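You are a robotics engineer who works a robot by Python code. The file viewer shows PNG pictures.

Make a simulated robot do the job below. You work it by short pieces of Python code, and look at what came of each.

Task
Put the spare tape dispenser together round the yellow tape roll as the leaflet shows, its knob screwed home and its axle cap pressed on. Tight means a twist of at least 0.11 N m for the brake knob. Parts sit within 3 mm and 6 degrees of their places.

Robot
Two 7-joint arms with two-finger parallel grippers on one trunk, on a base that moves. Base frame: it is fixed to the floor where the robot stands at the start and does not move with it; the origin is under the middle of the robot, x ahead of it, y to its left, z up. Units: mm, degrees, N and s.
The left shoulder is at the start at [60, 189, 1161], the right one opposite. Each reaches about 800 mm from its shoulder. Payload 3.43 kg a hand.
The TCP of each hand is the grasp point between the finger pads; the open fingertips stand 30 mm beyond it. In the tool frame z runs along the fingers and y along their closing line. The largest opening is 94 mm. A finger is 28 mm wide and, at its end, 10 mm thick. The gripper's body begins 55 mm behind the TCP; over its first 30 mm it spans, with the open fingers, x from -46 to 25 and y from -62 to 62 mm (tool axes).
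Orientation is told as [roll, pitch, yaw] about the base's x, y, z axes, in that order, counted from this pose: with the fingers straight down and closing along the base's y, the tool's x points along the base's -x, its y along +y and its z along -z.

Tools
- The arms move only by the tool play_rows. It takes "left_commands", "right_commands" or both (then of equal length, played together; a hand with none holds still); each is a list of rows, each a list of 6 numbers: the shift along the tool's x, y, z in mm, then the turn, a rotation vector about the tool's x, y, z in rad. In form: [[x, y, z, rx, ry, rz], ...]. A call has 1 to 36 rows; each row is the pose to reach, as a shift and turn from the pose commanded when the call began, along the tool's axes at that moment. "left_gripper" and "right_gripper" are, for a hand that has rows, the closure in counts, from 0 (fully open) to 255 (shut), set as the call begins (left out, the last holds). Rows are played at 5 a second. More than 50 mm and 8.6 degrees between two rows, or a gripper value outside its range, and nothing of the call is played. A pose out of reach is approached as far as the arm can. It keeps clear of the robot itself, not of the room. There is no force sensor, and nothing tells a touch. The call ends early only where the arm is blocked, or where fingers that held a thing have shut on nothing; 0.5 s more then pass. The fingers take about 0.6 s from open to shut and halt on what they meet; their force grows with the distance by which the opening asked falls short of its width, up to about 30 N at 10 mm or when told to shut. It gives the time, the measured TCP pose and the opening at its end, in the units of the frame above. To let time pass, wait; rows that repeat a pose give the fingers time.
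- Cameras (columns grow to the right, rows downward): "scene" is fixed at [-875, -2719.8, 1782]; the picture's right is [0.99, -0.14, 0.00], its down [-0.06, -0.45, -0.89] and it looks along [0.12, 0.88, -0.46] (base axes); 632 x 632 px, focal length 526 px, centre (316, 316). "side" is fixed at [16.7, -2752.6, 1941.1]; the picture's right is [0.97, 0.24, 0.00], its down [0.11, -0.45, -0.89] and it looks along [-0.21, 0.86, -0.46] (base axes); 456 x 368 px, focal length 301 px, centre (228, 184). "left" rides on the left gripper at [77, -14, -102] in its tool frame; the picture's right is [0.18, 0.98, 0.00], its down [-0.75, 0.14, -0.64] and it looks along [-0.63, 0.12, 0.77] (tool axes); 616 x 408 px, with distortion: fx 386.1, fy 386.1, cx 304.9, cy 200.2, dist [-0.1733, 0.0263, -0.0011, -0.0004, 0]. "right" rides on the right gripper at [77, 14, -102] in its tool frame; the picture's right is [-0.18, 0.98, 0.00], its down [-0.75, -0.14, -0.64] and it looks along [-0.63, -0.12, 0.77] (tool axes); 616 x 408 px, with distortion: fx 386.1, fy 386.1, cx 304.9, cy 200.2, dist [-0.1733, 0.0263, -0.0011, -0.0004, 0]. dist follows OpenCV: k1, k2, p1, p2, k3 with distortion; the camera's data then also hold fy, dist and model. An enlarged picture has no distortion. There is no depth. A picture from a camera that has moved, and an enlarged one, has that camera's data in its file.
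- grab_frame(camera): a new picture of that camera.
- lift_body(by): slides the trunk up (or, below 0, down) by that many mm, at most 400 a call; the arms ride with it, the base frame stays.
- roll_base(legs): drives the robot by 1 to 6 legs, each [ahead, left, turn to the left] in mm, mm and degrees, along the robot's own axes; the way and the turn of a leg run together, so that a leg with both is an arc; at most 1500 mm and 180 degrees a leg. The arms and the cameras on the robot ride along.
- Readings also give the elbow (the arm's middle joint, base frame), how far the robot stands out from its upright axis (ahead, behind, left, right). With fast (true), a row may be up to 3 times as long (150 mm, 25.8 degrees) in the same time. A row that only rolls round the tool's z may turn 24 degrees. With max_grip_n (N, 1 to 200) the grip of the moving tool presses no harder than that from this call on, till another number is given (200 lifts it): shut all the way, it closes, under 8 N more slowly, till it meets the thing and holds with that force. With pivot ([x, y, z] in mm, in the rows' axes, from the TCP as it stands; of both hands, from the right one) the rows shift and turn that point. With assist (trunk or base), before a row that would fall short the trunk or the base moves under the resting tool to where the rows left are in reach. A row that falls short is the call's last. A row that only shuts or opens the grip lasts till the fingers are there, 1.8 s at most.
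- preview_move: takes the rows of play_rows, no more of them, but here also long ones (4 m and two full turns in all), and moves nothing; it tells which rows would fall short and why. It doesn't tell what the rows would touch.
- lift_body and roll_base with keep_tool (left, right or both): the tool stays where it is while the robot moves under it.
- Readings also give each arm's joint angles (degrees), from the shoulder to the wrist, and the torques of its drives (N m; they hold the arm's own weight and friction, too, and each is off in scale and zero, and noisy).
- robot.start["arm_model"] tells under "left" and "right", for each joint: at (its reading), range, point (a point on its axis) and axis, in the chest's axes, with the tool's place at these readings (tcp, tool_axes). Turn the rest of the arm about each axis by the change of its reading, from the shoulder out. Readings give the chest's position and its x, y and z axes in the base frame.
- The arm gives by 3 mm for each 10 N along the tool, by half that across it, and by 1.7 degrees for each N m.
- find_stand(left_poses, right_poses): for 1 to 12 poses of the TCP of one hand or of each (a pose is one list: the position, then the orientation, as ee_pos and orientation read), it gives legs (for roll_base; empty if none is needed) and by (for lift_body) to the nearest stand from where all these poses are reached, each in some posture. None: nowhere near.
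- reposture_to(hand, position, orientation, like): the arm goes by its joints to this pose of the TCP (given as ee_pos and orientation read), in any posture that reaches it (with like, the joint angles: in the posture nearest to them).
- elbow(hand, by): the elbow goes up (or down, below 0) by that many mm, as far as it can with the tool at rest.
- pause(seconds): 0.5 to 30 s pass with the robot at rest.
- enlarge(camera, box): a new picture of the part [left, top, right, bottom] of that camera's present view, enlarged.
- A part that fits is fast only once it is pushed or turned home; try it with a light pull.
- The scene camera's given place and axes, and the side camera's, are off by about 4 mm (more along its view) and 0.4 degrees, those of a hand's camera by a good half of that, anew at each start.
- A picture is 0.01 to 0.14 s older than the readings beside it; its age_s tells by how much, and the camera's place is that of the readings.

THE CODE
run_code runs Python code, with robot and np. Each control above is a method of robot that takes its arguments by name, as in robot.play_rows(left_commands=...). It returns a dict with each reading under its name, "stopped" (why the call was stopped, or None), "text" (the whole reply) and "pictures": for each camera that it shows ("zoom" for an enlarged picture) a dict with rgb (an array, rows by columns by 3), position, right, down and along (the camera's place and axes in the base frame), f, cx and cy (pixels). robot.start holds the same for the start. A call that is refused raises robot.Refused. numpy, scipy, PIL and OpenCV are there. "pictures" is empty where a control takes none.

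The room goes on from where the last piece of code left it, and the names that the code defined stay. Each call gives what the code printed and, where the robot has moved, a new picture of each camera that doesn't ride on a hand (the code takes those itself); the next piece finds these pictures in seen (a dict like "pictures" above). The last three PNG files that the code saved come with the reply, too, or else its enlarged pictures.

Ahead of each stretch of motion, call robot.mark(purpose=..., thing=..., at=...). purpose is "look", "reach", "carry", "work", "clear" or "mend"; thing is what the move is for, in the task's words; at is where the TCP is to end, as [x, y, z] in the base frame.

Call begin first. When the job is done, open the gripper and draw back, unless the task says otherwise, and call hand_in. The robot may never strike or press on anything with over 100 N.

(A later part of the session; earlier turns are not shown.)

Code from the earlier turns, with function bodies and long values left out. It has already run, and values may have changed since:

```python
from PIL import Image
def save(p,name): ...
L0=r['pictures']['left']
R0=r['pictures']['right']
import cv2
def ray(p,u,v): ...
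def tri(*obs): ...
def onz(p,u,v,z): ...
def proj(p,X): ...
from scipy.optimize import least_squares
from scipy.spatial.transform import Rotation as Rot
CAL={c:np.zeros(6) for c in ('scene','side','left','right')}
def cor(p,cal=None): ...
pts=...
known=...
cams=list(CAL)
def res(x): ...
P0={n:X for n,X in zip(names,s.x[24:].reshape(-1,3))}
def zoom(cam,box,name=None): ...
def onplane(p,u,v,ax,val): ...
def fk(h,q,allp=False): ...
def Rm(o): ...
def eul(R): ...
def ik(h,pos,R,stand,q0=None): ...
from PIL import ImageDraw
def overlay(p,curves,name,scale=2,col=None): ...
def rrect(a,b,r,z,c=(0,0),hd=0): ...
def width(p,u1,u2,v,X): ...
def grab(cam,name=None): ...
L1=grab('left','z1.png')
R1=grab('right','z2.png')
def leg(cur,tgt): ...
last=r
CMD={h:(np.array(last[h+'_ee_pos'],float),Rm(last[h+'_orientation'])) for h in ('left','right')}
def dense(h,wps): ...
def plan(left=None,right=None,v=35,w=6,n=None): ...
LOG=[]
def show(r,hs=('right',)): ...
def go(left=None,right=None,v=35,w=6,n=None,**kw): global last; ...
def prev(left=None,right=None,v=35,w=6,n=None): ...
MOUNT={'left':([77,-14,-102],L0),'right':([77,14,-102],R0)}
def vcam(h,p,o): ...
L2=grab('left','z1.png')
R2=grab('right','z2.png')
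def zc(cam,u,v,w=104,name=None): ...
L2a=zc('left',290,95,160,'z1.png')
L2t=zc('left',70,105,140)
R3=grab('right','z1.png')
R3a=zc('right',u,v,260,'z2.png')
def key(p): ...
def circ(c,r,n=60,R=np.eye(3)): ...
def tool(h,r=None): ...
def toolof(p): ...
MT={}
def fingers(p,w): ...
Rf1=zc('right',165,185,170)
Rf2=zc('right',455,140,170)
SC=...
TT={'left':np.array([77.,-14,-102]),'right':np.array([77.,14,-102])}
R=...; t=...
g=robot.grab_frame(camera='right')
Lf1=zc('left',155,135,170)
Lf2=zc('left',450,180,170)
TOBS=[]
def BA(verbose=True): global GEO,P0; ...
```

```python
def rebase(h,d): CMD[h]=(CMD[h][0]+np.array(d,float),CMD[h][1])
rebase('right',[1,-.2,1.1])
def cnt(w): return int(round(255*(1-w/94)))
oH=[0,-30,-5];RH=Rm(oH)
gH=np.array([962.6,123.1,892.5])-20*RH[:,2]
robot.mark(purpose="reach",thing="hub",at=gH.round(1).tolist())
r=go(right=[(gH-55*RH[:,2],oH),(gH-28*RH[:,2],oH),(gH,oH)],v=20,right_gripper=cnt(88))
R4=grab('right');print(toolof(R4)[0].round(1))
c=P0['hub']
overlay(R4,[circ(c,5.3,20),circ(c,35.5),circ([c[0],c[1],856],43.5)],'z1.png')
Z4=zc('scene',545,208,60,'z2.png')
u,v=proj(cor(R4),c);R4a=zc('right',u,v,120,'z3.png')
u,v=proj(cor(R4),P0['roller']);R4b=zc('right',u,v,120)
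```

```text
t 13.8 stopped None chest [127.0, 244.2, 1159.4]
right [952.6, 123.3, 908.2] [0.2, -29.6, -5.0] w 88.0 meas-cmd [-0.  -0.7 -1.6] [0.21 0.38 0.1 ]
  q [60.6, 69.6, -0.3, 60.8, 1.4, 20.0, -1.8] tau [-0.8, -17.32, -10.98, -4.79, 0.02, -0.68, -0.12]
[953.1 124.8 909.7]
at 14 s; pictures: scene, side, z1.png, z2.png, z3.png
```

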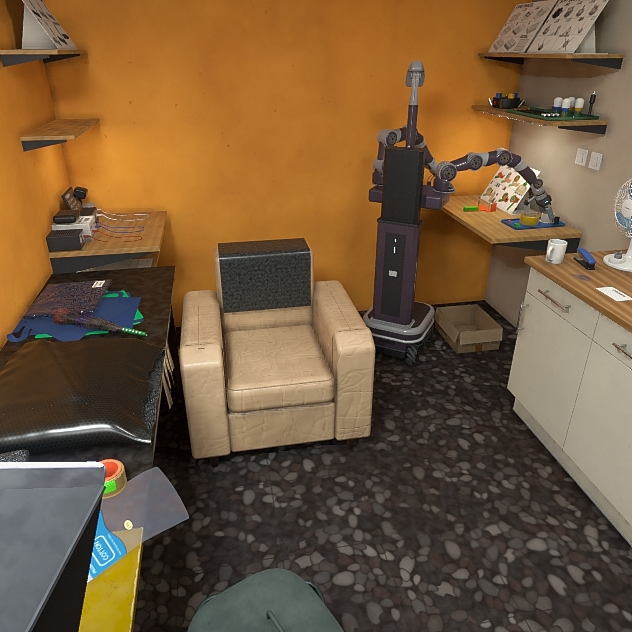

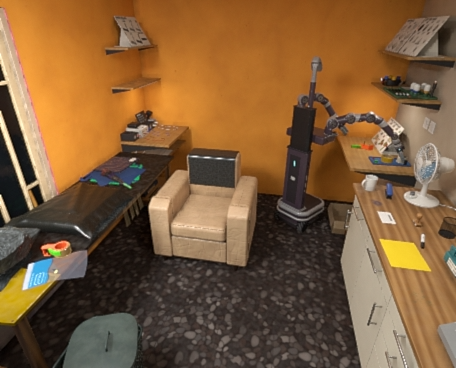

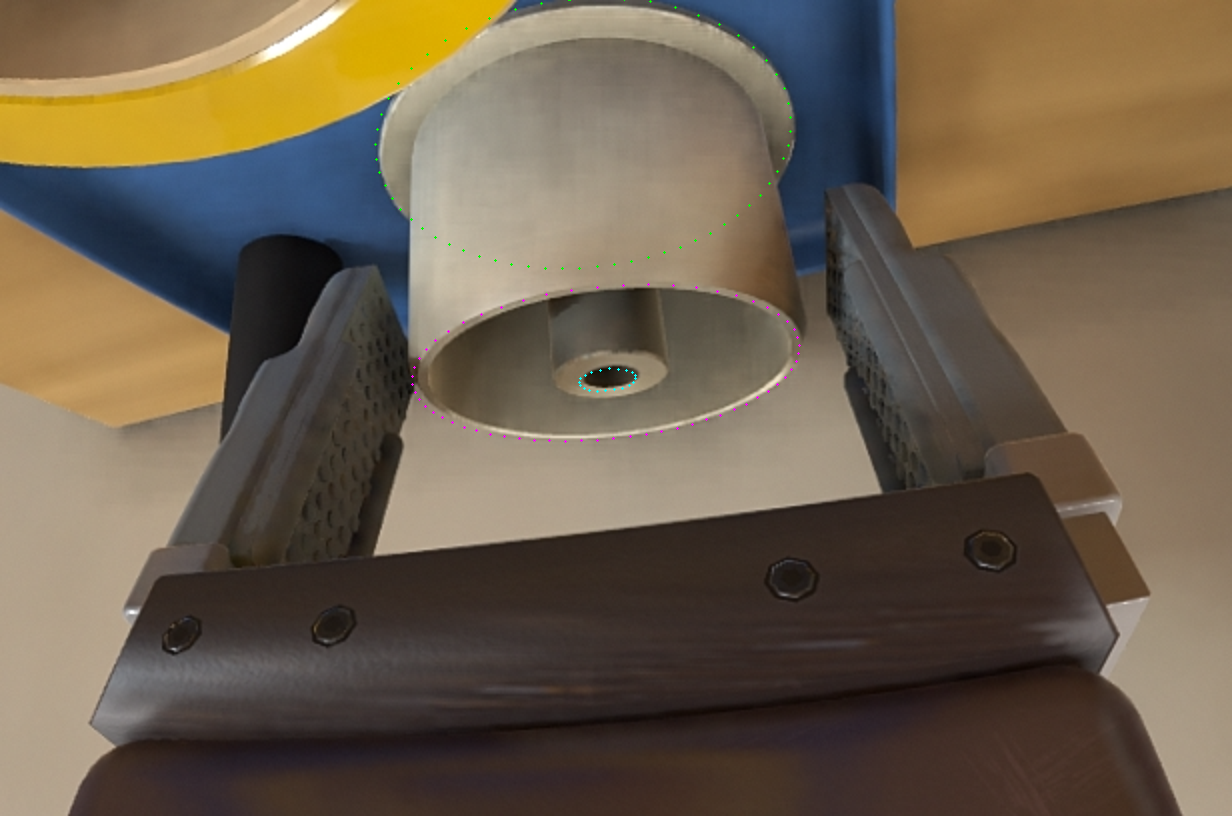

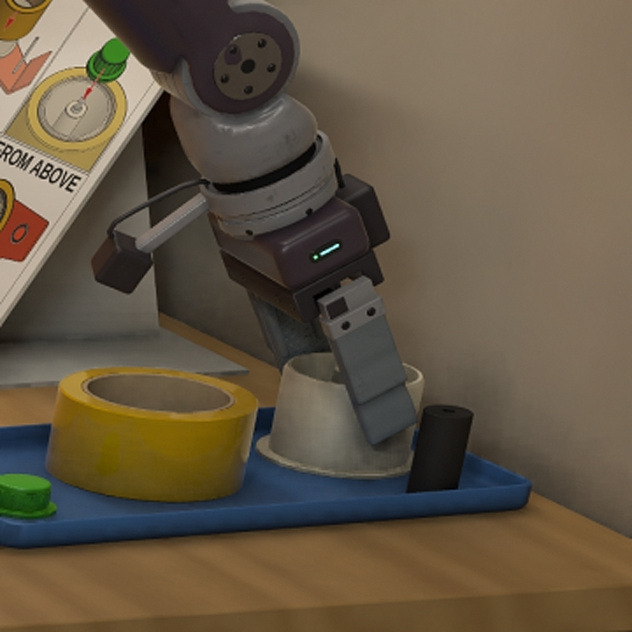

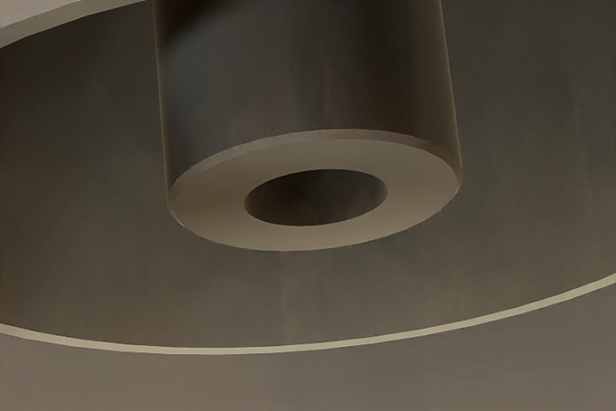

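```python
def grip(h,c,**kw):
    global last
    r=robot.play_rows(**{h+'_commands':[[0,0,0,0,0,0]],h+'_gripper':c},**kw);last=r;show(r,[h]);LOG.append((dict(CMD),{k:x for k,x in r.items() if k!='pictures'}));return r
pts['hub'].append((R4a,316.5,197.5))
r=grip('right',255)
R5=grab('right');print(toolof(R5)[0].round(1))
overlay(R5,[circ(c,5.3,20),circ(c,35.5),circ([c[0],c[1],856],43.5)],'z1.png')
R5a=zc('right',302,115,340,'z2.png')
```

```text
t 14.9 stopped None chest [127.2, 244.2, 1159.4]
right [952.8, 124.3, 908.1] [0.0, -29.9, -5.0] w 73.7 meas-cmd [ 0.2  0.3 -1.7] [0.01 0.1  0.  ]
  q [60.6, 69.4, 0.0, 61.2, 1.2, 19.4, -1.6] tau [-0.99, -17.12, -11.5, -5.22, -0.06, -0.59, -0.06]
[952.7 125.4 909.5]
at 15 s; pictures: scene, side, z1.png, z2.png
```

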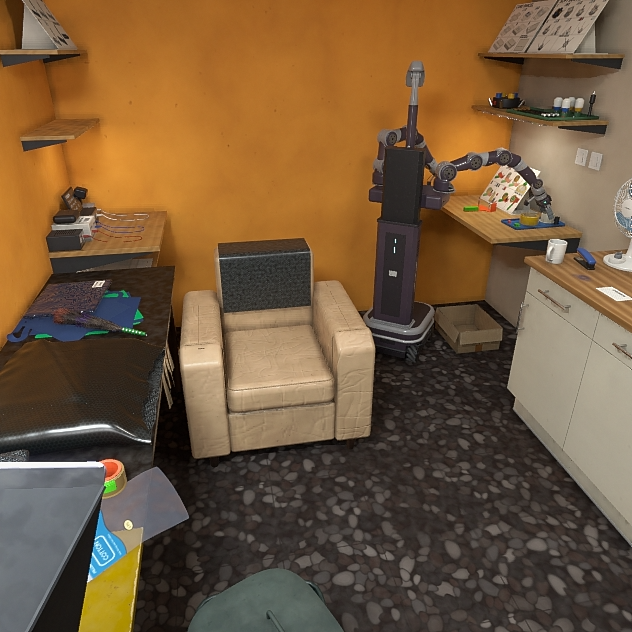

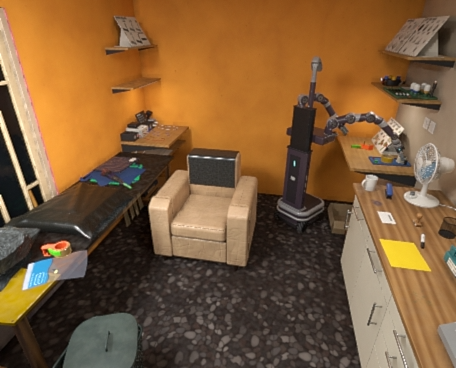

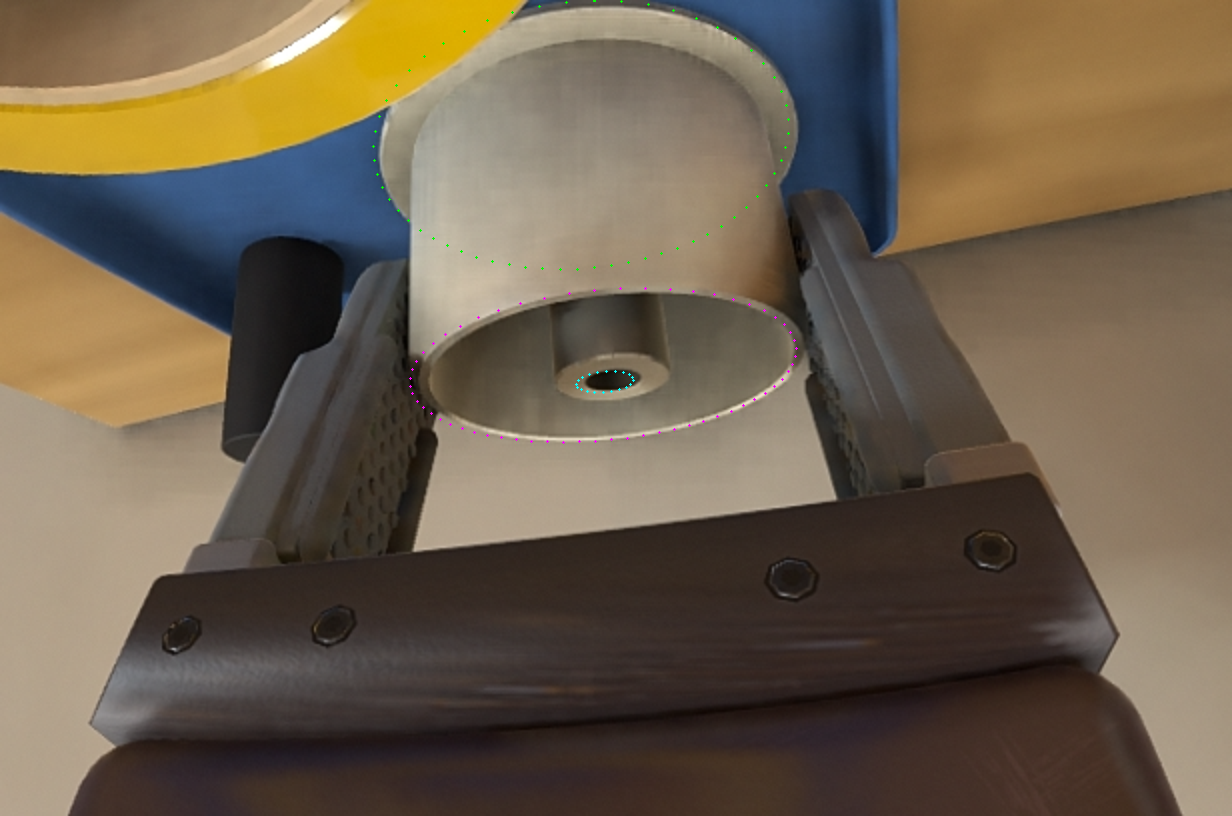

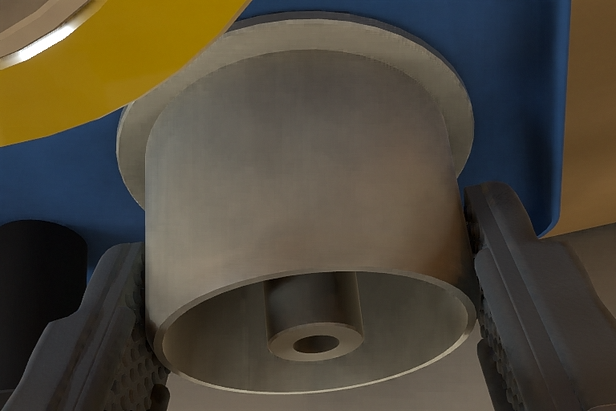

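```python
hubB=RH.T@np.array([9.8,-.86,-54.9]);print(hubB)
oP=[0,-30,35];A1=P0['main tip'].copy()
tP=np.array([A1[0],A1[1],923])-Rm(oP)@hubB
p=CMD['right'][0]
wp=[(p+[0,0,30],oH),([935,128,990],oH),([790,205,1005],[0,-30,5]),([715,340,1005],[0,-30,22]),(tP+[0,-8,14],oP),(tP,oP)]
prev(right=wp)
robot.mark(purpose="carry",thing="hub",at=tP.round(1).tolist())
r=go(right=wp,v=30)
R6=grab('right','z1.png');L6=grab('left','z2.png');print(toolof(R6)[0].round(1))
R6a=zc('right',302,115,340,'z3.png')
```

```text
[ 1.89303348e+01 -2.60116143e-03  5.24636257e+01]
22 every row is in reach
t 20.3 stopped None chest [125.9, 246.2, 1158.1]
right [686.7, 495.1, 977.1] [0.5, -29.9, 34.4] w 73.7 meas-cmd [ 0.4  1.5 -0.8] [ 0.3   0.33 -0.35]
  q [14.2, 37.7, 3.1, 112.1, 44.2, -4.0, -38.7] tau [-0.5, -12.59, -8.73, -3.86, -0.08, -0.46, -0.05]
[686.6 494.5 977.2]
at 20 s; pictures: scene, side, z1.png, z2.png, z3.png
```

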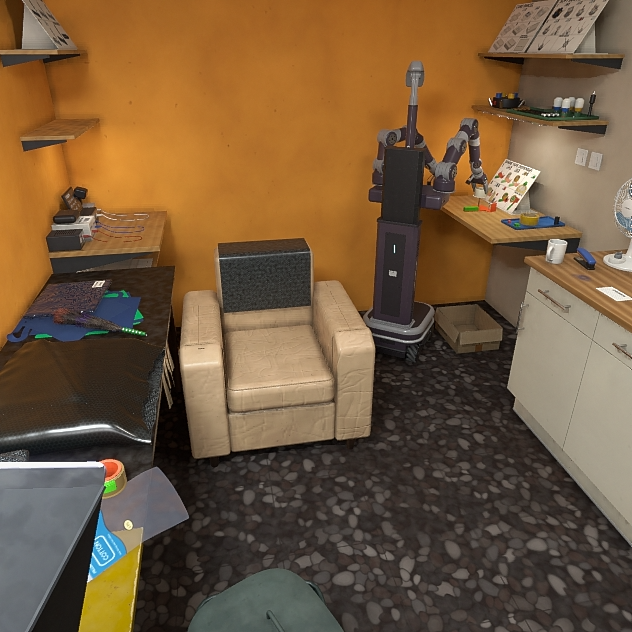

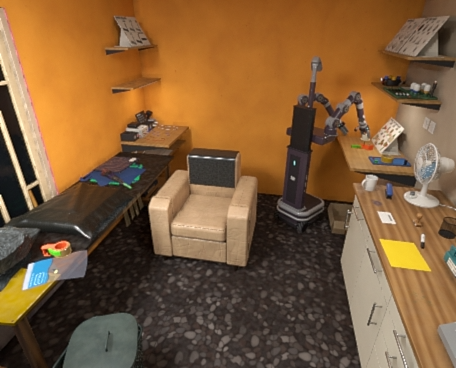

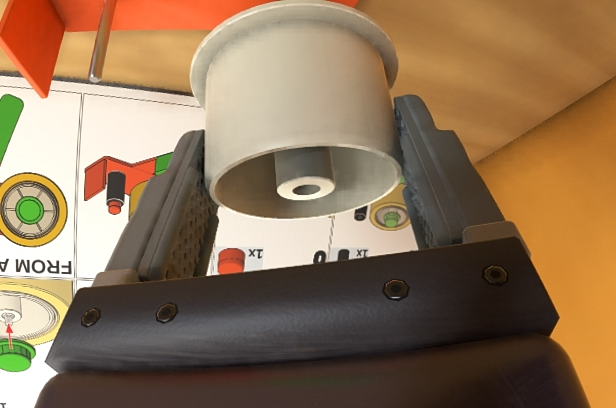

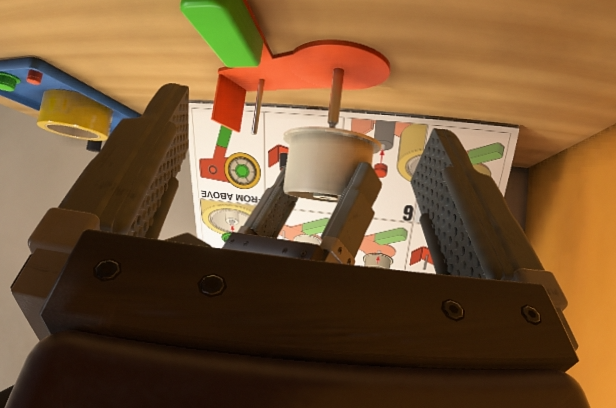

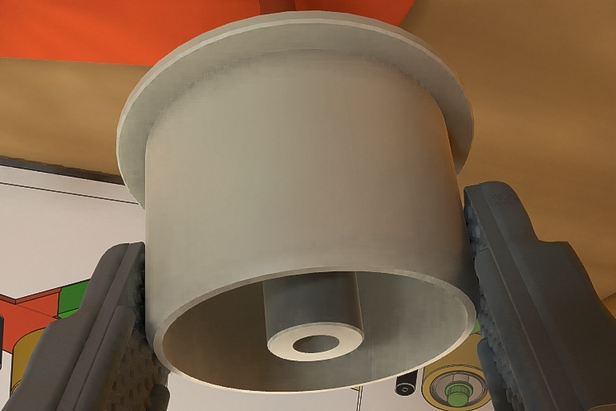

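```python
def ortho(p,c,hw,z0,z1,s=8):
    q=cor(p);d=np.array(c[:2])-q['position'][:2];d/=np.linalg.norm(d);rt=np.array([d[1],-d[0],0])
    a=np.arange(-hw*s,hw*s+1)/s;z=np.arange(z1*s,z0*s-1,-1)/s
    Aa,Zz=np.meshgrid(a,z);X=np.array([c[0],c[1],0])+Aa[...,None]*rt+Zz[...,None]*np.array([0,0,1.])
    uv=proj(q,X.reshape(-1,3)).reshape(len(z),len(a),2).astype(np.float32)
    return dict(im=cv2.remap(p['rgb'],uv[...,0],uv[...,1],cv2.INTER_CUBIC),a=a,z=z,rt=rt,s=s)
def oimg(o,step=10):
    im=Image.fromarray(o['im']);d=ImageDraw.Draw(im);s=o['s'];W,H=im.size
    for i,a in enumerate(o['a']):
        if abs(a/step-round(a/step))<1e-6: d.line([i,H-10,i,H],fill='cyan');d.text((i+2,H-22),str(int(a)),fill='cyan')
    for j,z in enumerate(o['z']):
        if abs(z/step-round(z/step))<1e-6: d.line([0,j,10,j],fill='cyan');d.text((12,j-5),str(int(z)),fill='cyan')
        if j%10==0: d.point([(W//2,j),(W//2,j+1)],fill='cyan')
    return np.array(im)
from scipy.ndimage import gaussian_filter1d
def edge(o,za,zb,a0,tol=2.5,sig=.25):
    m=(o['z']>=za)&(o['z']<=zb);pr=o['im'][m].astype(float).mean(0)
    g=np.linalg.norm(gaussian_filter1d(pr,sig*o['s'],axis=0,order=1),axis=1)
    idx=np.where(abs(o['a']-a0)<=tol)[0];i=idx[np.argmax(g[idx])]
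    den=g[i-1]-2*g[i]+g[i+1];return o['a'][i]+(0 if den>=0 else np.clip(.5*(g[i-1]-g[i+1])/den,-1,1))/o['s']
def mid(o,za,zb,r,tol=2.5,sig=.25,c=0):
    l,rr=edge(o,za,zb,c-r,tol,sig),edge(o,za,zb,c+r,tol,sig);return round(float(l+rr)/2,2),round(float(rr-l),2)
def look(cam,X,w,ref=None):
    ref=ref or {'scene':dict(robot.start['pictures']['scene'],cam='scene'),'side':dict(robot.start['pictures']['side'],cam='side')}.get(cam) or grab(cam)
    u,v=proj(cor(ref),X);return zc(cam,u,v,w)
La=look('left',A1+[0,0,10],190);Za=look('scene',A1,40);Sa=look('side',A1,30)
oL,oZ,oS=[ortho(p,A1,50,860,990,6) for p in (La,Za,Sa)]
Image.fromarray(np.hstack([oimg(o) for o in (oL,oZ,oS)])).save('z1.png')
for o in (oL,oZ,oS): print(o['rt'].round(2),mid(o,875,898,5))
print(mid(oL,935,942,37.3),mid(oL,923,925,43.5))
```

```text
[-0.08 -1.    0.  ] (0.52, 9.86)
[ 0.9  -0.44  0.  ] (-0.28, 9.99)
[ 0.98 -0.2   0.  ] (-0.98, 10.11)
(-0.52, 75.06) (-0.7, 88.08)
at 20 s; pictures: z1.png
```

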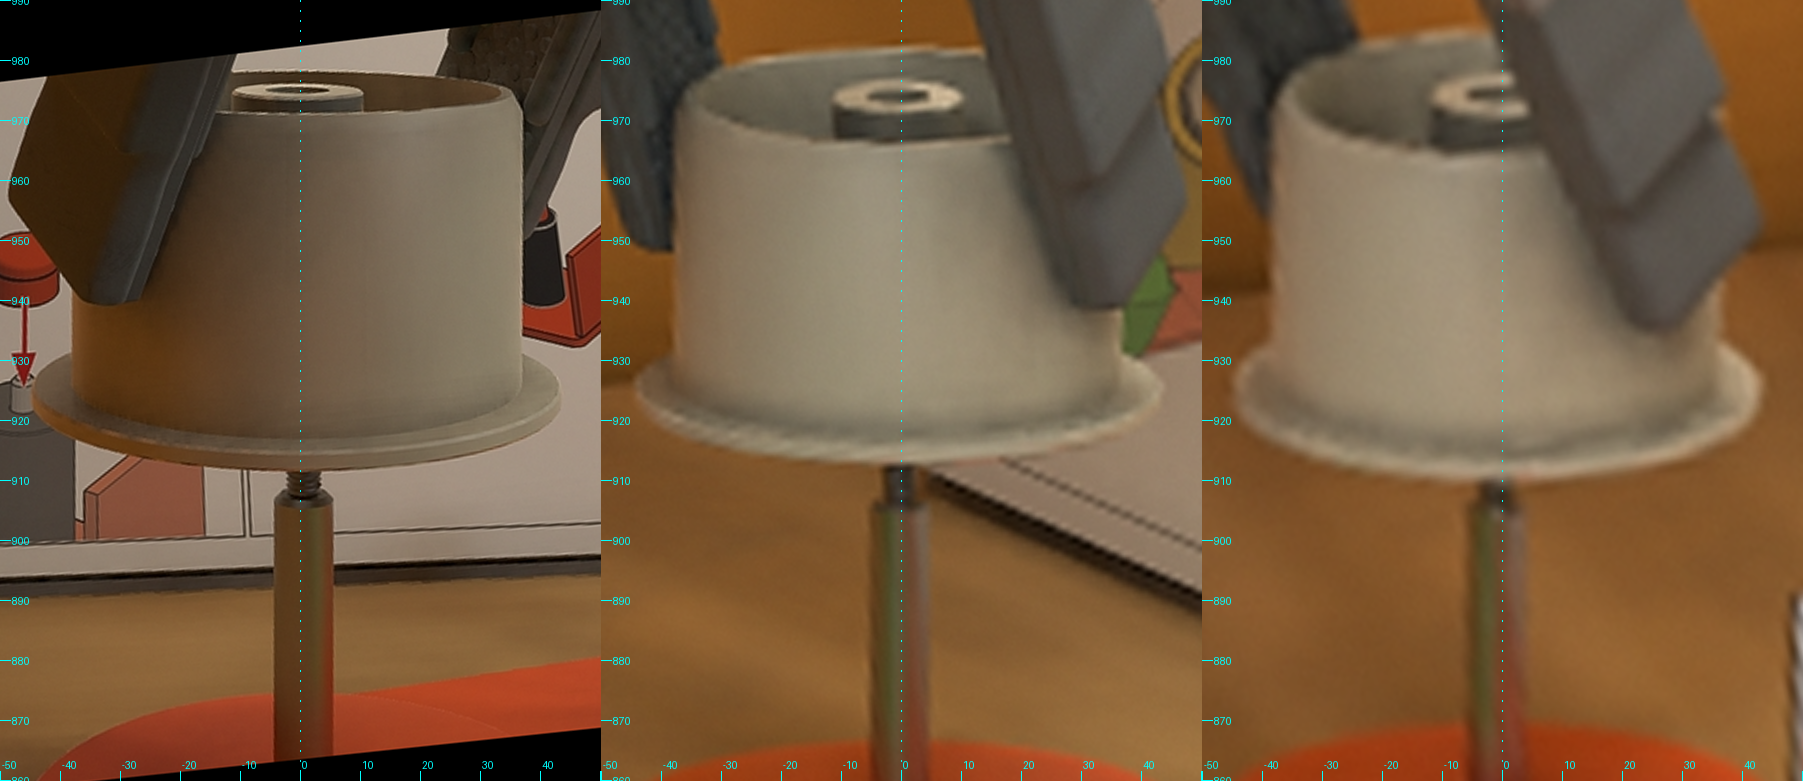

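```python
for o in (oZ,oS): print(mid(o,931,936,37.3,sig=.5),mid(o,922,925,43.5,sig=.5),mid(o,969,974,10.8,sig=.5))
print(mid(oL,972.5,974,10.8))
def solve(os_,ds,w=None):
    w=np.array(w or [3,1,.7][:len(ds)]);A=np.array([o['rt'][:2] for o in os_])
    x=np.linalg.lstsq(A*w[:,None],np.array(ds)*w,rcond=None)[0];print('shift',x.round(2),'res',(A@x-ds).round(2));return np.r_[x,0]
dl=solve((oL,oZ,oS),[mid(o,875,898,5)[0]-mid(o,922.5,925,43.5,sig=.4)[0] for o in (oL,oZ,oS)])
```

```text
(-0.58, 74.83) (-0.54, 87.51) (-1.15, 21.13)
(-0.52, 76.37) (-0.95, 87.38) (1.81, 23.04)
(-0.23, 21.54)
shift [-0.3  -1.26] res [-0.    0.01 -0.01]
at 20 s; pictures: none, as the robot has not moved
```

```python
p=CMD['right'][0]+dl
robot.mark(purpose="carry",thing="hub",at=(p-[0,0,66.7]).round(1).tolist())
r=go(right=[(p-[0,0,4],oP),(p-[0,0,66.7],oP)],v=7)
R7=grab('right','z2.png');print(toolof(R7)[0].round(1))
def three(c,hw,z0,z1,s,lw=190,name='z1.png'):
    X=np.array([c[0],c[1],(z0+z1)/2])
    os_=[ortho(p,c,hw,z0,z1,s) for p in (look('left',X,lw),look('scene',X,40),look('side',X,30))]
    Image.fromarray(np.hstack([oimg(o,10 if s<12 else 5) for o in os_])).save(name);return os_
oL,oZ,oS=three(A1,50,830,930,6)
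```

```text
t 23.2 stopped None chest [125.9, 246.2, 1158.1]
right [685.5, 493.9, 911.1] [0.6, -29.9, 34.4] w 73.7 meas-cmd [-0.5  1.6 -0.1] [ 0.37  0.38 -0.3 ]
  q [14.2, 33.6, 30.7, 93.6, 19.1, -8.3, -13.5] tau [-1.01, -12.32, -9.56, -3.39, -0.05, -0.71, -0.07]
[686.1 493.  912.8]
at 23 s; pictures: scene, side, z2.png, z1.png
```

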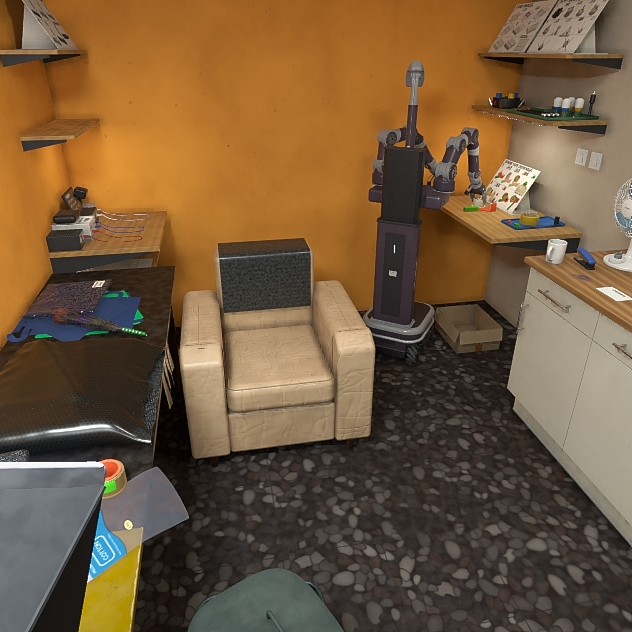

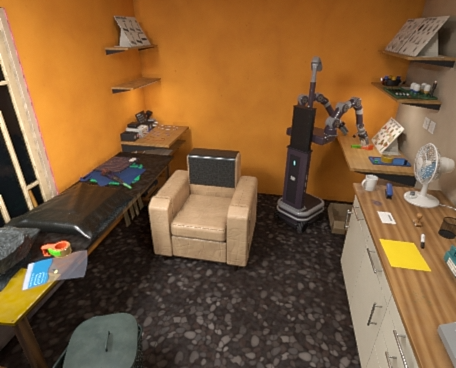

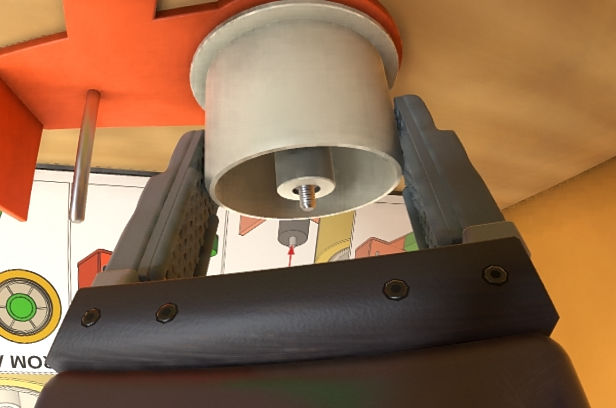

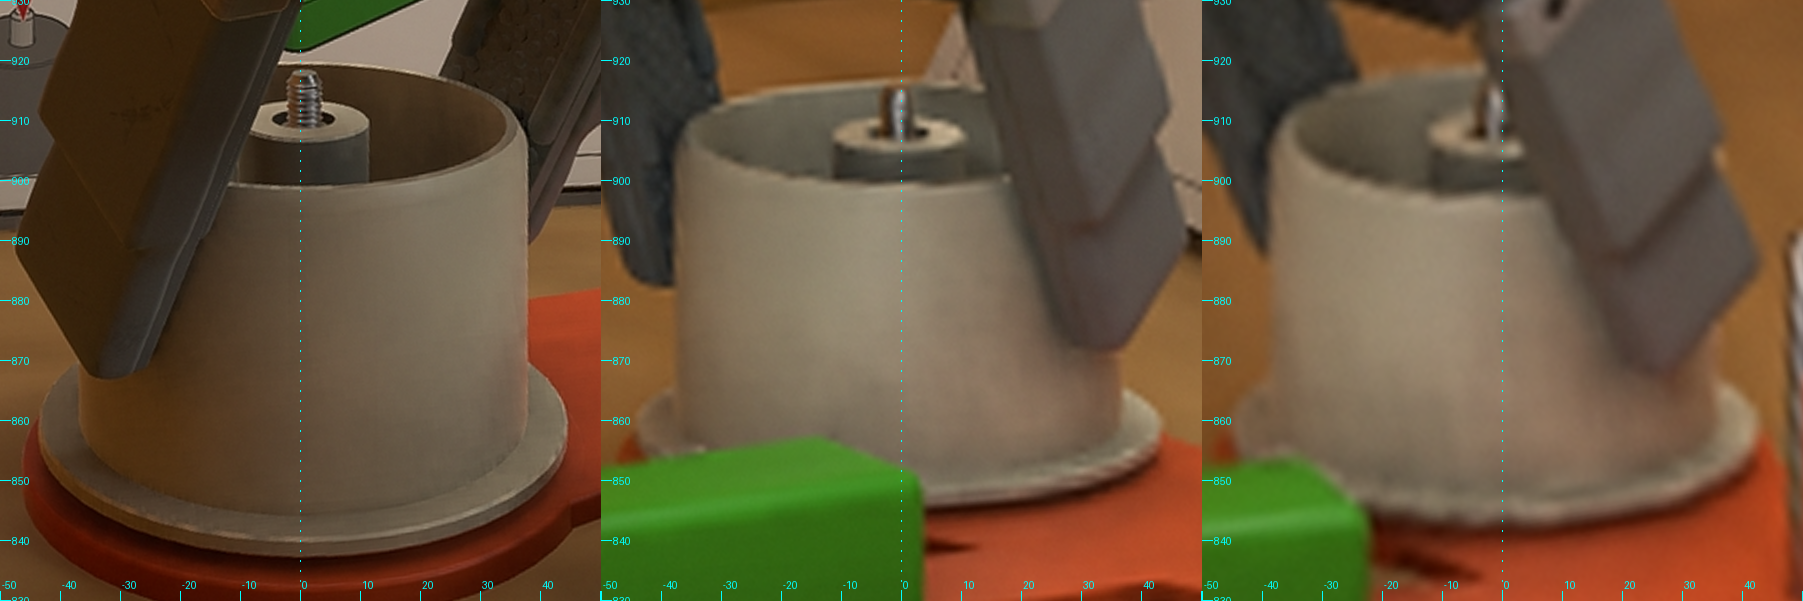

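```python
u,v=proj(cor(R7),A1);R7a=zc('right',u,v,104);u,v=proj(cor(R7),P0['roller tip']);R7b=zc('right',u,v,104)
p=CMD['right'][0]
robot.mark(purpose="clear",thing="hub",at=(p+[0,-5,65]).round(1).tolist())
grip('right',cnt(88))
r=go(right=[(p+[0,0,40],[0,-28,35]),(p+[0,-5,65],[0,-25,34])],v=22)
oR=[0,0,-3];cR=P0['roll'].copy()
gR=cR+43.9*Rm(oR)[:,1]+[0,0,30-13]
robot.mark(purpose="reach",thing="yellow tape roll",at=(gR+[-8,0,45]).round(1).tolist())
r=go(right=[([735,290,995],[0,-10,14]),(gR+[-8,0,45],oR)],right_gripper=cnt(44))
R8=grab('right');print(toolof(R8)[0].round(1))
overlay(R8,[circ(cR,52.5),circ(cR,38),circ(cR-[0,0,48.5],52.5)],'z2.png')
oL,oZ,oS=three(A1,50,830,930,6)
```

```text
t 23.8 stopped None chest [125.9, 246.2, 1158.1]
right [685.3, 493.6, 910.8] [0.1, -30.2, 34.7] w 87.6 meas-cmd [-0.7  1.3 -0.4] [ 0.19 -0.11 -0.25]
  q [14.1, 33.9, 30.3, 94.1, 20.1, -9.0, -14.5] tau [-0.79, -12.21, -9.32, -3.12, 0.0, -0.57, -0.1]
t 26.6 stopped None chest [126.1, 246.2, 1158.3]
right [687.0, 487.6, 976.6] [0.0, -24.9, 33.8] w 87.6 meas-cmd [1.  0.3 0.4] [-0.06  0.08 -0.2 ]
  q [14.8, 43.9, -8.9, 115.6, 149.8, -5.2, -144.2] tau [-0.37, -11.72, -8.32, -3.96, 0.01, 0.34, -0.11]
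t 27.9 stopped None chest [126.1, 246.2, 1158.6]
right [691.8, 444.2, 984.9] [0.0, -21.6, 29.9] w 43.5 meas-cmd [-136.2  295.2   20.3] [  5.09 -21.3   32.51]
  q [19.6, 41.3, -9.7, 119.0, 164.5, -8.0, -159.6] tau [-1.28, -12.33, -8.13, -3.4, -0.03, 0.31, -0.1]
[690.7 444.4 985.1]
at 28 s; pictures: scene, side, z2.png, z1.png
```

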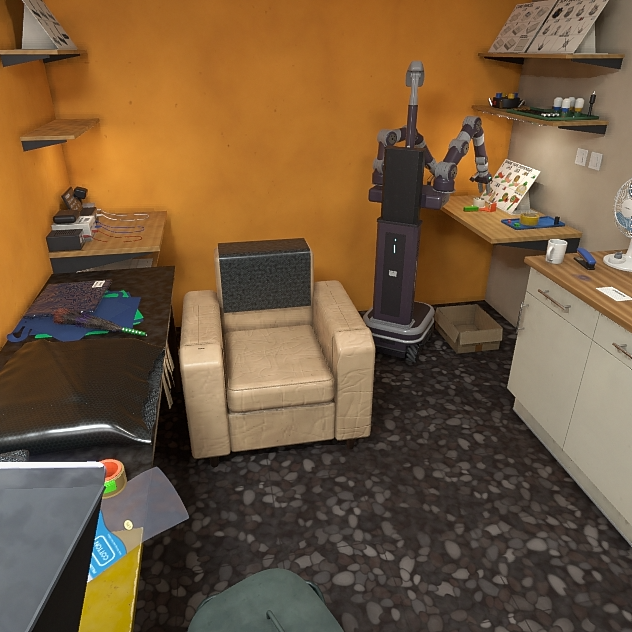

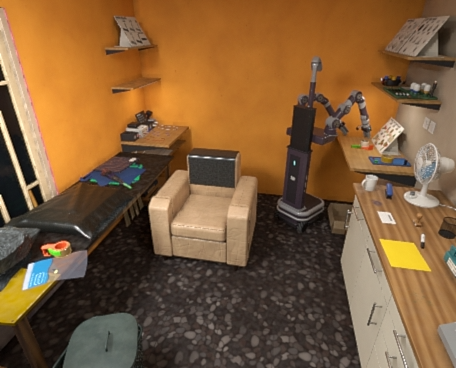

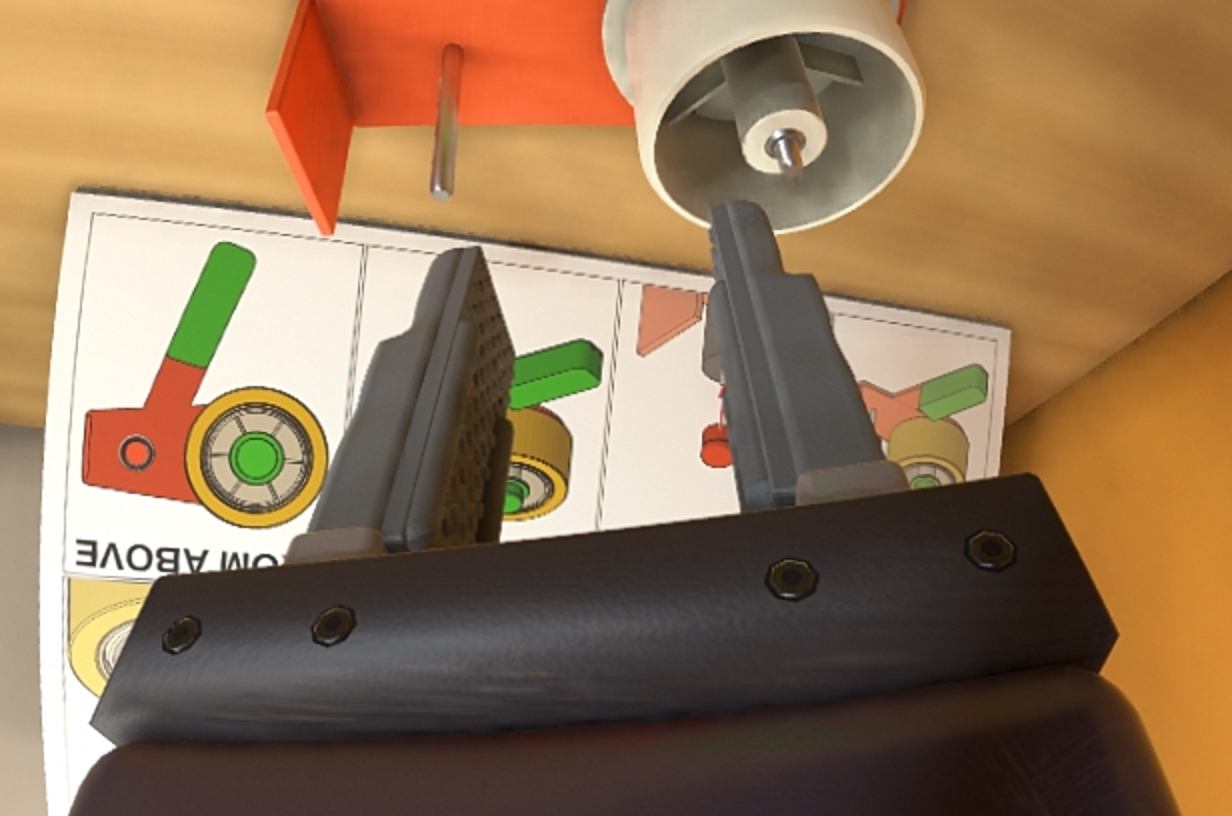

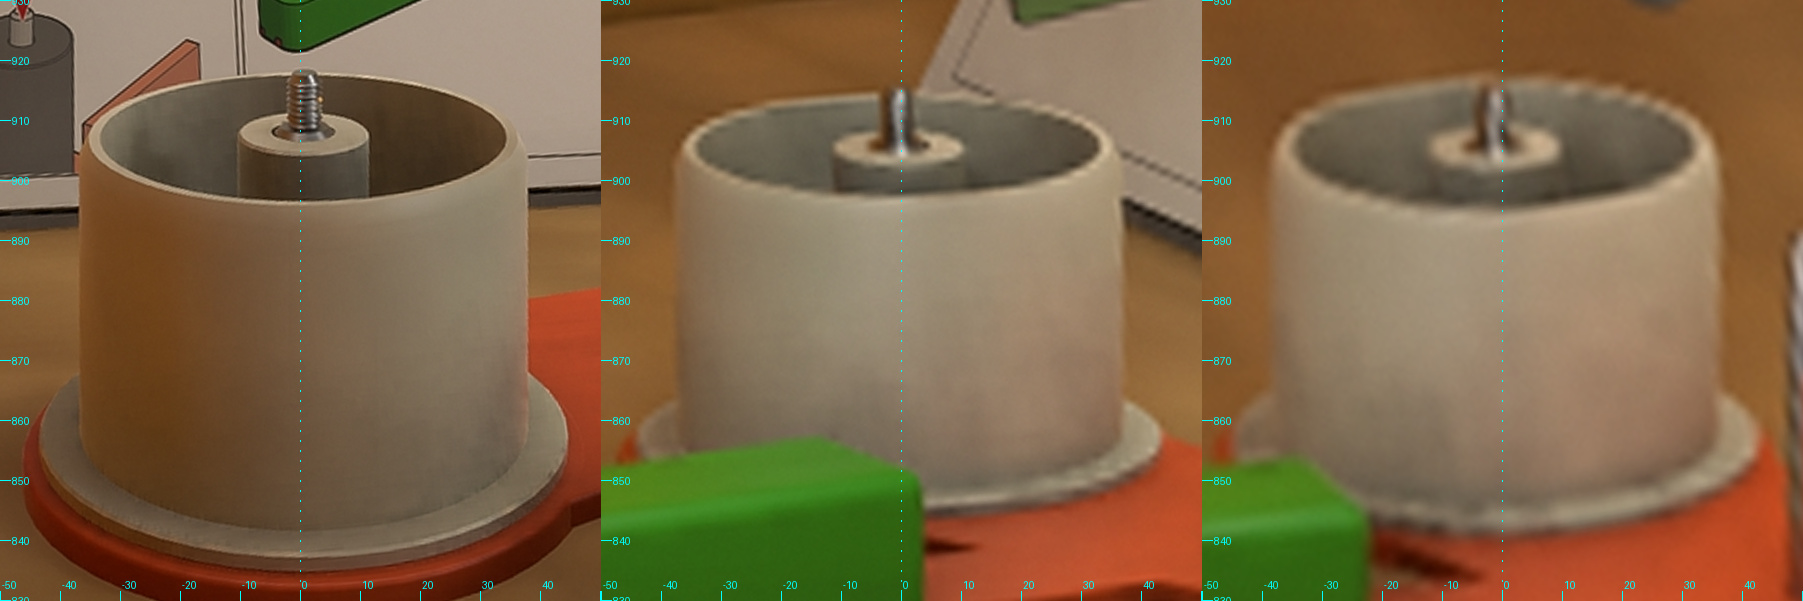

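```python
print(last['text'])
def stand():
    c=last['chest position'];a=last['chest axes'][0];return (c[0],c[1],np.degrees(np.arctan2(a[1],a[0])),c[2])
def wfk(h,q):
    C=np.array(last['chest axes']).T;p,R=fk(h,q);return C@p+last['chest position'],C@R
q0=np.array(last['right_joint angles']);tgt=gR+[-8,0,50]
q1,e=ik('right',tgt,Rm(oR),stand(),[55,50,0,80,0,45,0]);print(q1,e)
n=np.cross(P0['leaf TR']-P0['leaf BR'],P0['leaf BL']-P0['leaf BR']);n/=np.linalg.norm(n)
for t in np.linspace(0,1,11):
    p,R=wfk('right',q0+(q1-q0)*t);tip=p+30*R[:,2];print(tip.round(0),eul(R).round(0),'to leaflet',round(float(n@(tip-P0['leaf BR']))))
```

```text
time_s: 27.9
left_ee_pos: [487.0, 511.3, 990.6]
left_orientation: [0.5, -45.0, -14.4]
left_gripper_width: 94.2
left_joint angles: [-32.3, 5.3, 67.7, 69.1, 92.5, 24.8, -120.8]
left_joint torques: [0.04, -11.61, -9.78, -4.91, 0.32, 0.39, -0.09]
left_elbow: [165.3, 470.0, 1331.1]
right_ee_pos: [691.8, 444.2, 984.9]
right_orientation: [0.0, -21.6, 29.9]
right_gripper_width: 43.5
right_joint angles: [19.6, 41.3, -9.7, 119.0, 164.5, -8.0, -159.6]
right_joint torques: [-1.28, -12.33, -8.13, -3.4, -0.03, 0.31, -0.1]
right_elbow: [489.6, 310.1, 1396.3]
right hand out of reach, approached as far as the arm can: row 4 (row 4: joint 5 at its end (1 is at the shoulder); short by 32.0 mm and 4.0 degrees)
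right joints allow a turn about the tool's z of: [330.0, -10.0]
trunk travel left (down, up): [-730.0, 260.0]
robot x, y, heading: [128.0, 246.0, 55.0]
stands out: [524.0, 243.0, 278.0, 395.0]
chest position: [126.1, 246.2, 1158.6]
chest axes: [[0.5729, 0.8196, -0.0018], [-0.8196, 0.5729, 0.001], [0.0019, 0.0009, 1.0]]
[59. 54.  1. 72. -0. 52. -1.] 0.0
[701. 450. 957.] [ -0. -22.  30.] to leaflet 148
[756. 451. 972.] [  2. -30.  26.] to leaflet 107
[800. 453. 987.] [  6. -36.  23.] to leaflet 76
[831. 452. 999.] [ 12. -40.  19.] to leaflet 54
[ 850.  446. 1006.] [ 18. -40.  16.] to leaflet 40
[ 860.  431. 1004.] [ 23. -37.  14.] to leaflet 32
[862. 403. 994.] [ 25. -32.  13.] to leaflet 27
[858. 362. 979.] [ 23. -24.  12.] to leaflet 24
[852. 305. 963.] [ 19. -15.  10.] to leaflet 23
[843. 234. 949.] [11. -7.  5.] to leaflet 27
[833. 151. 944.] [-0. -1. -3.] to leaflet 36
at 28 s; pictures: none, as the robot has not moved
```

```python
for tg,o in [([720,320,1000],[0,-8,18]),([700,350,1000],[0,-8,22])]:
    q1,e=ik('right',tg,Rm(o),stand(),[40,40,0,100,0,25,0]);print(q1,e)
    for t in np.linspace(0,1,6):
        p,R=wfk('right',q0+(q1-q0)*t);tip=p+30*R[:,2];print('  ',tip.round(0),eul(R).round(0),'to leaflet',round(float(n@(tip-P0['leaf BR']))))
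u,v=proj(cor(R8),A1);R8a=zc('right',u,v,104);u,v=proj(cor(R8),P0['roller tip']);R8b=zc('right',u,v,104)
Image.fromarray(np.vstack([np.hstack([R7a['rgb'],R7b['rgb']]),np.hstack([R8a['rgb'],R8b['rgb']])])).save('z1.png')
```

```text
[ 37.  30.   9. 104.  -0.  29.   0.] 0.0
   [701. 450. 957.] [ -0. -22.  30.] to leaflet 148
   [744. 452. 979.] [  2. -30.  27.] to leaflet 121
   [756. 457. 992.] [  9. -33.  25.] to leaflet 116
   [745. 445. 989.] [ 14. -28.  24.] to leaflet 125
   [728. 400. 977.] [ 11. -17.  22.] to leaflet 136
   [723. 319. 969.] [ 0. -8. 18.] to leaflet 138
[ 32.  29.  10. 106.  -0.  28.   1.] 0.0
   [701. 450. 957.] [ -0. -22.  30.] to leaflet 148
   [736. 456. 977.] [  2. -30.  28.] to leaflet 126
   [742. 468. 988.] [  9. -32.  26.] to leaflet 126
   [724. 461. 985.] [ 13. -27.  26.] to leaflet 140
   [703. 422. 971.] [ 11. -16.  25.] to leaflet 154
   [698. 349. 963.] [ 0. -7. 22.] to leaflet 157
at 28 s; pictures: z1.png
```

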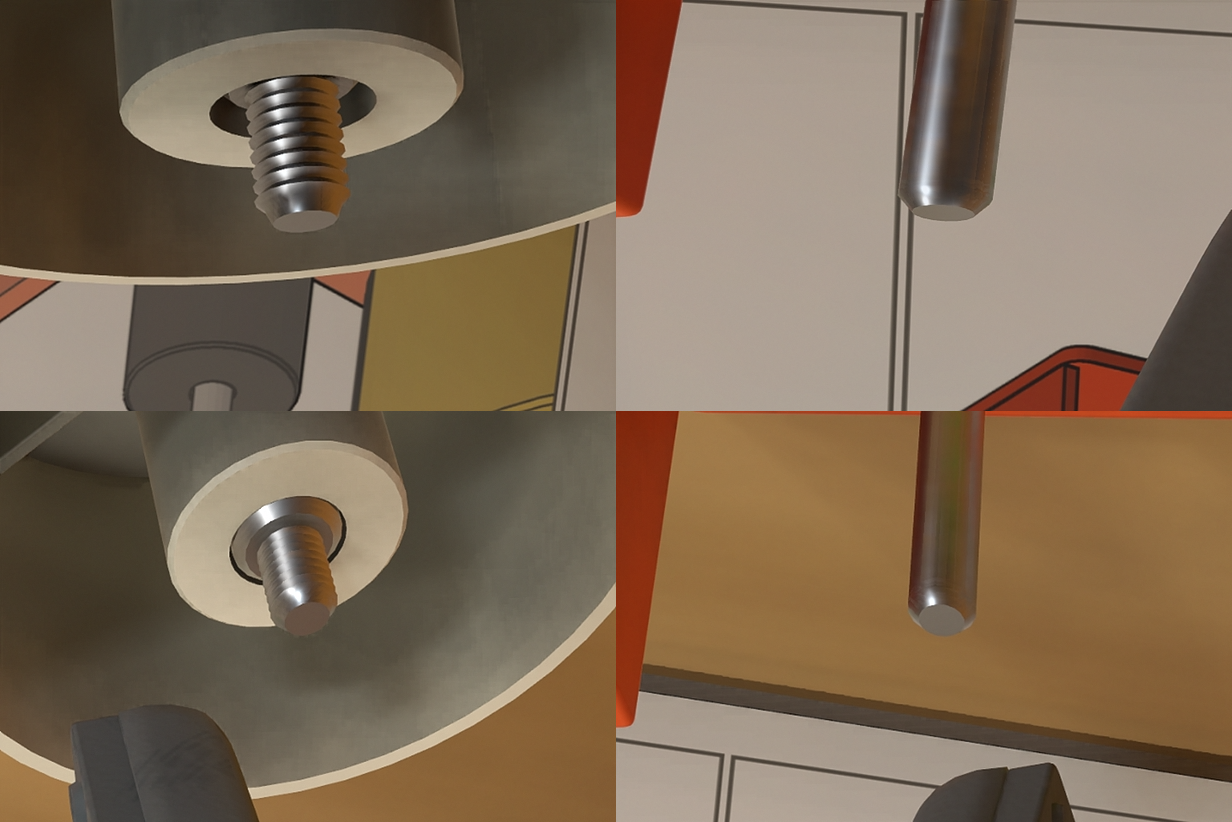

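```python
pts['main tip']+=[(R7a,306,221.5),(R8a,309,617-411)];pts['roller tip']+=[(R7b,944-616,213),(R8b,941-616,620-411)]
def go(left=None,right=None,v=35,w=6,n=None,**kw):
    global last
    rows,end=plan(left,right,v,w,n)
    t=robot.preview_move(**rows)['text']
    if 'every row is in reach' not in t: raise RuntimeError(t)
    r=robot.play_rows(**rows,**kw);last=r
    CMD.update(end);LOG.append((dict(CMD),{k:x for k,x in r.items() if k!='pictures'}))
    show(r,list(end))
    if r['stopped'] or 'out of reach' in r['text']: print(r['text']); raise RuntimeError('stopped')
    return r
robot.mark(purpose="reach",thing="yellow tape roll",at=(gR+[-8,0,45]).round(1).tolist())
r=last=robot.reposture_to(hand='right',position=[720,320,1000],orientation=[0,-8,18],like=[37,30,9,104,0,29,0])
CMD['right']=(np.array([720,320,1000.]),Rm([0,-8,18]));show(r)
assert not r['stopped']
R9=grab('right')
r=go(right=[([800,185,985],[0,-1,1]),(gR+[-8,0,45],oR)])
R10=grab('right');print(toolof(R9)[0].round(1),toolof(R10)[0].round(1))
overlay(R10,[circ(cR,52.5),circ(cR,38),circ(cR-[0,0,48.5],52.5)],'z2.png')
```

```text
t 31.2 stopped None chest [125.5, 244.4, 1154.6]
right [719.9, 319.9, 999.6] [0.1, -7.8, 18.1] w 43.5 meas-cmd [-0.1 -0.1 -0.4] [0.03 0.22 0.11]
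  q [36.7, 40.7, -12.7, 115.1, 0.0, 29.0, 0.2] tau [-0.78, -11.4, -8.23, -4.08, -0.07, -0.14, -0.04]
t 33.3 stopped None chest [126.5, 244.0, 1155.4]
right [827.5, 148.2, 965.2] [0.0, 0.1, -2.9] w 43.5 meas-cmd [-0.5 -0.8  0.6] [0.01 0.1  0.1 ]
  q [59.1, 62.0, -14.7, 81.0, 0.0, 51.6, -1.1] tau [-1.12, -15.28, -9.87, -4.4, -0.05, -0.08, -0.06]
[ 719.   320.4 1000.9] [827.  148.7 965.6]
at 33 s; pictures: scene, side, z2.png
```

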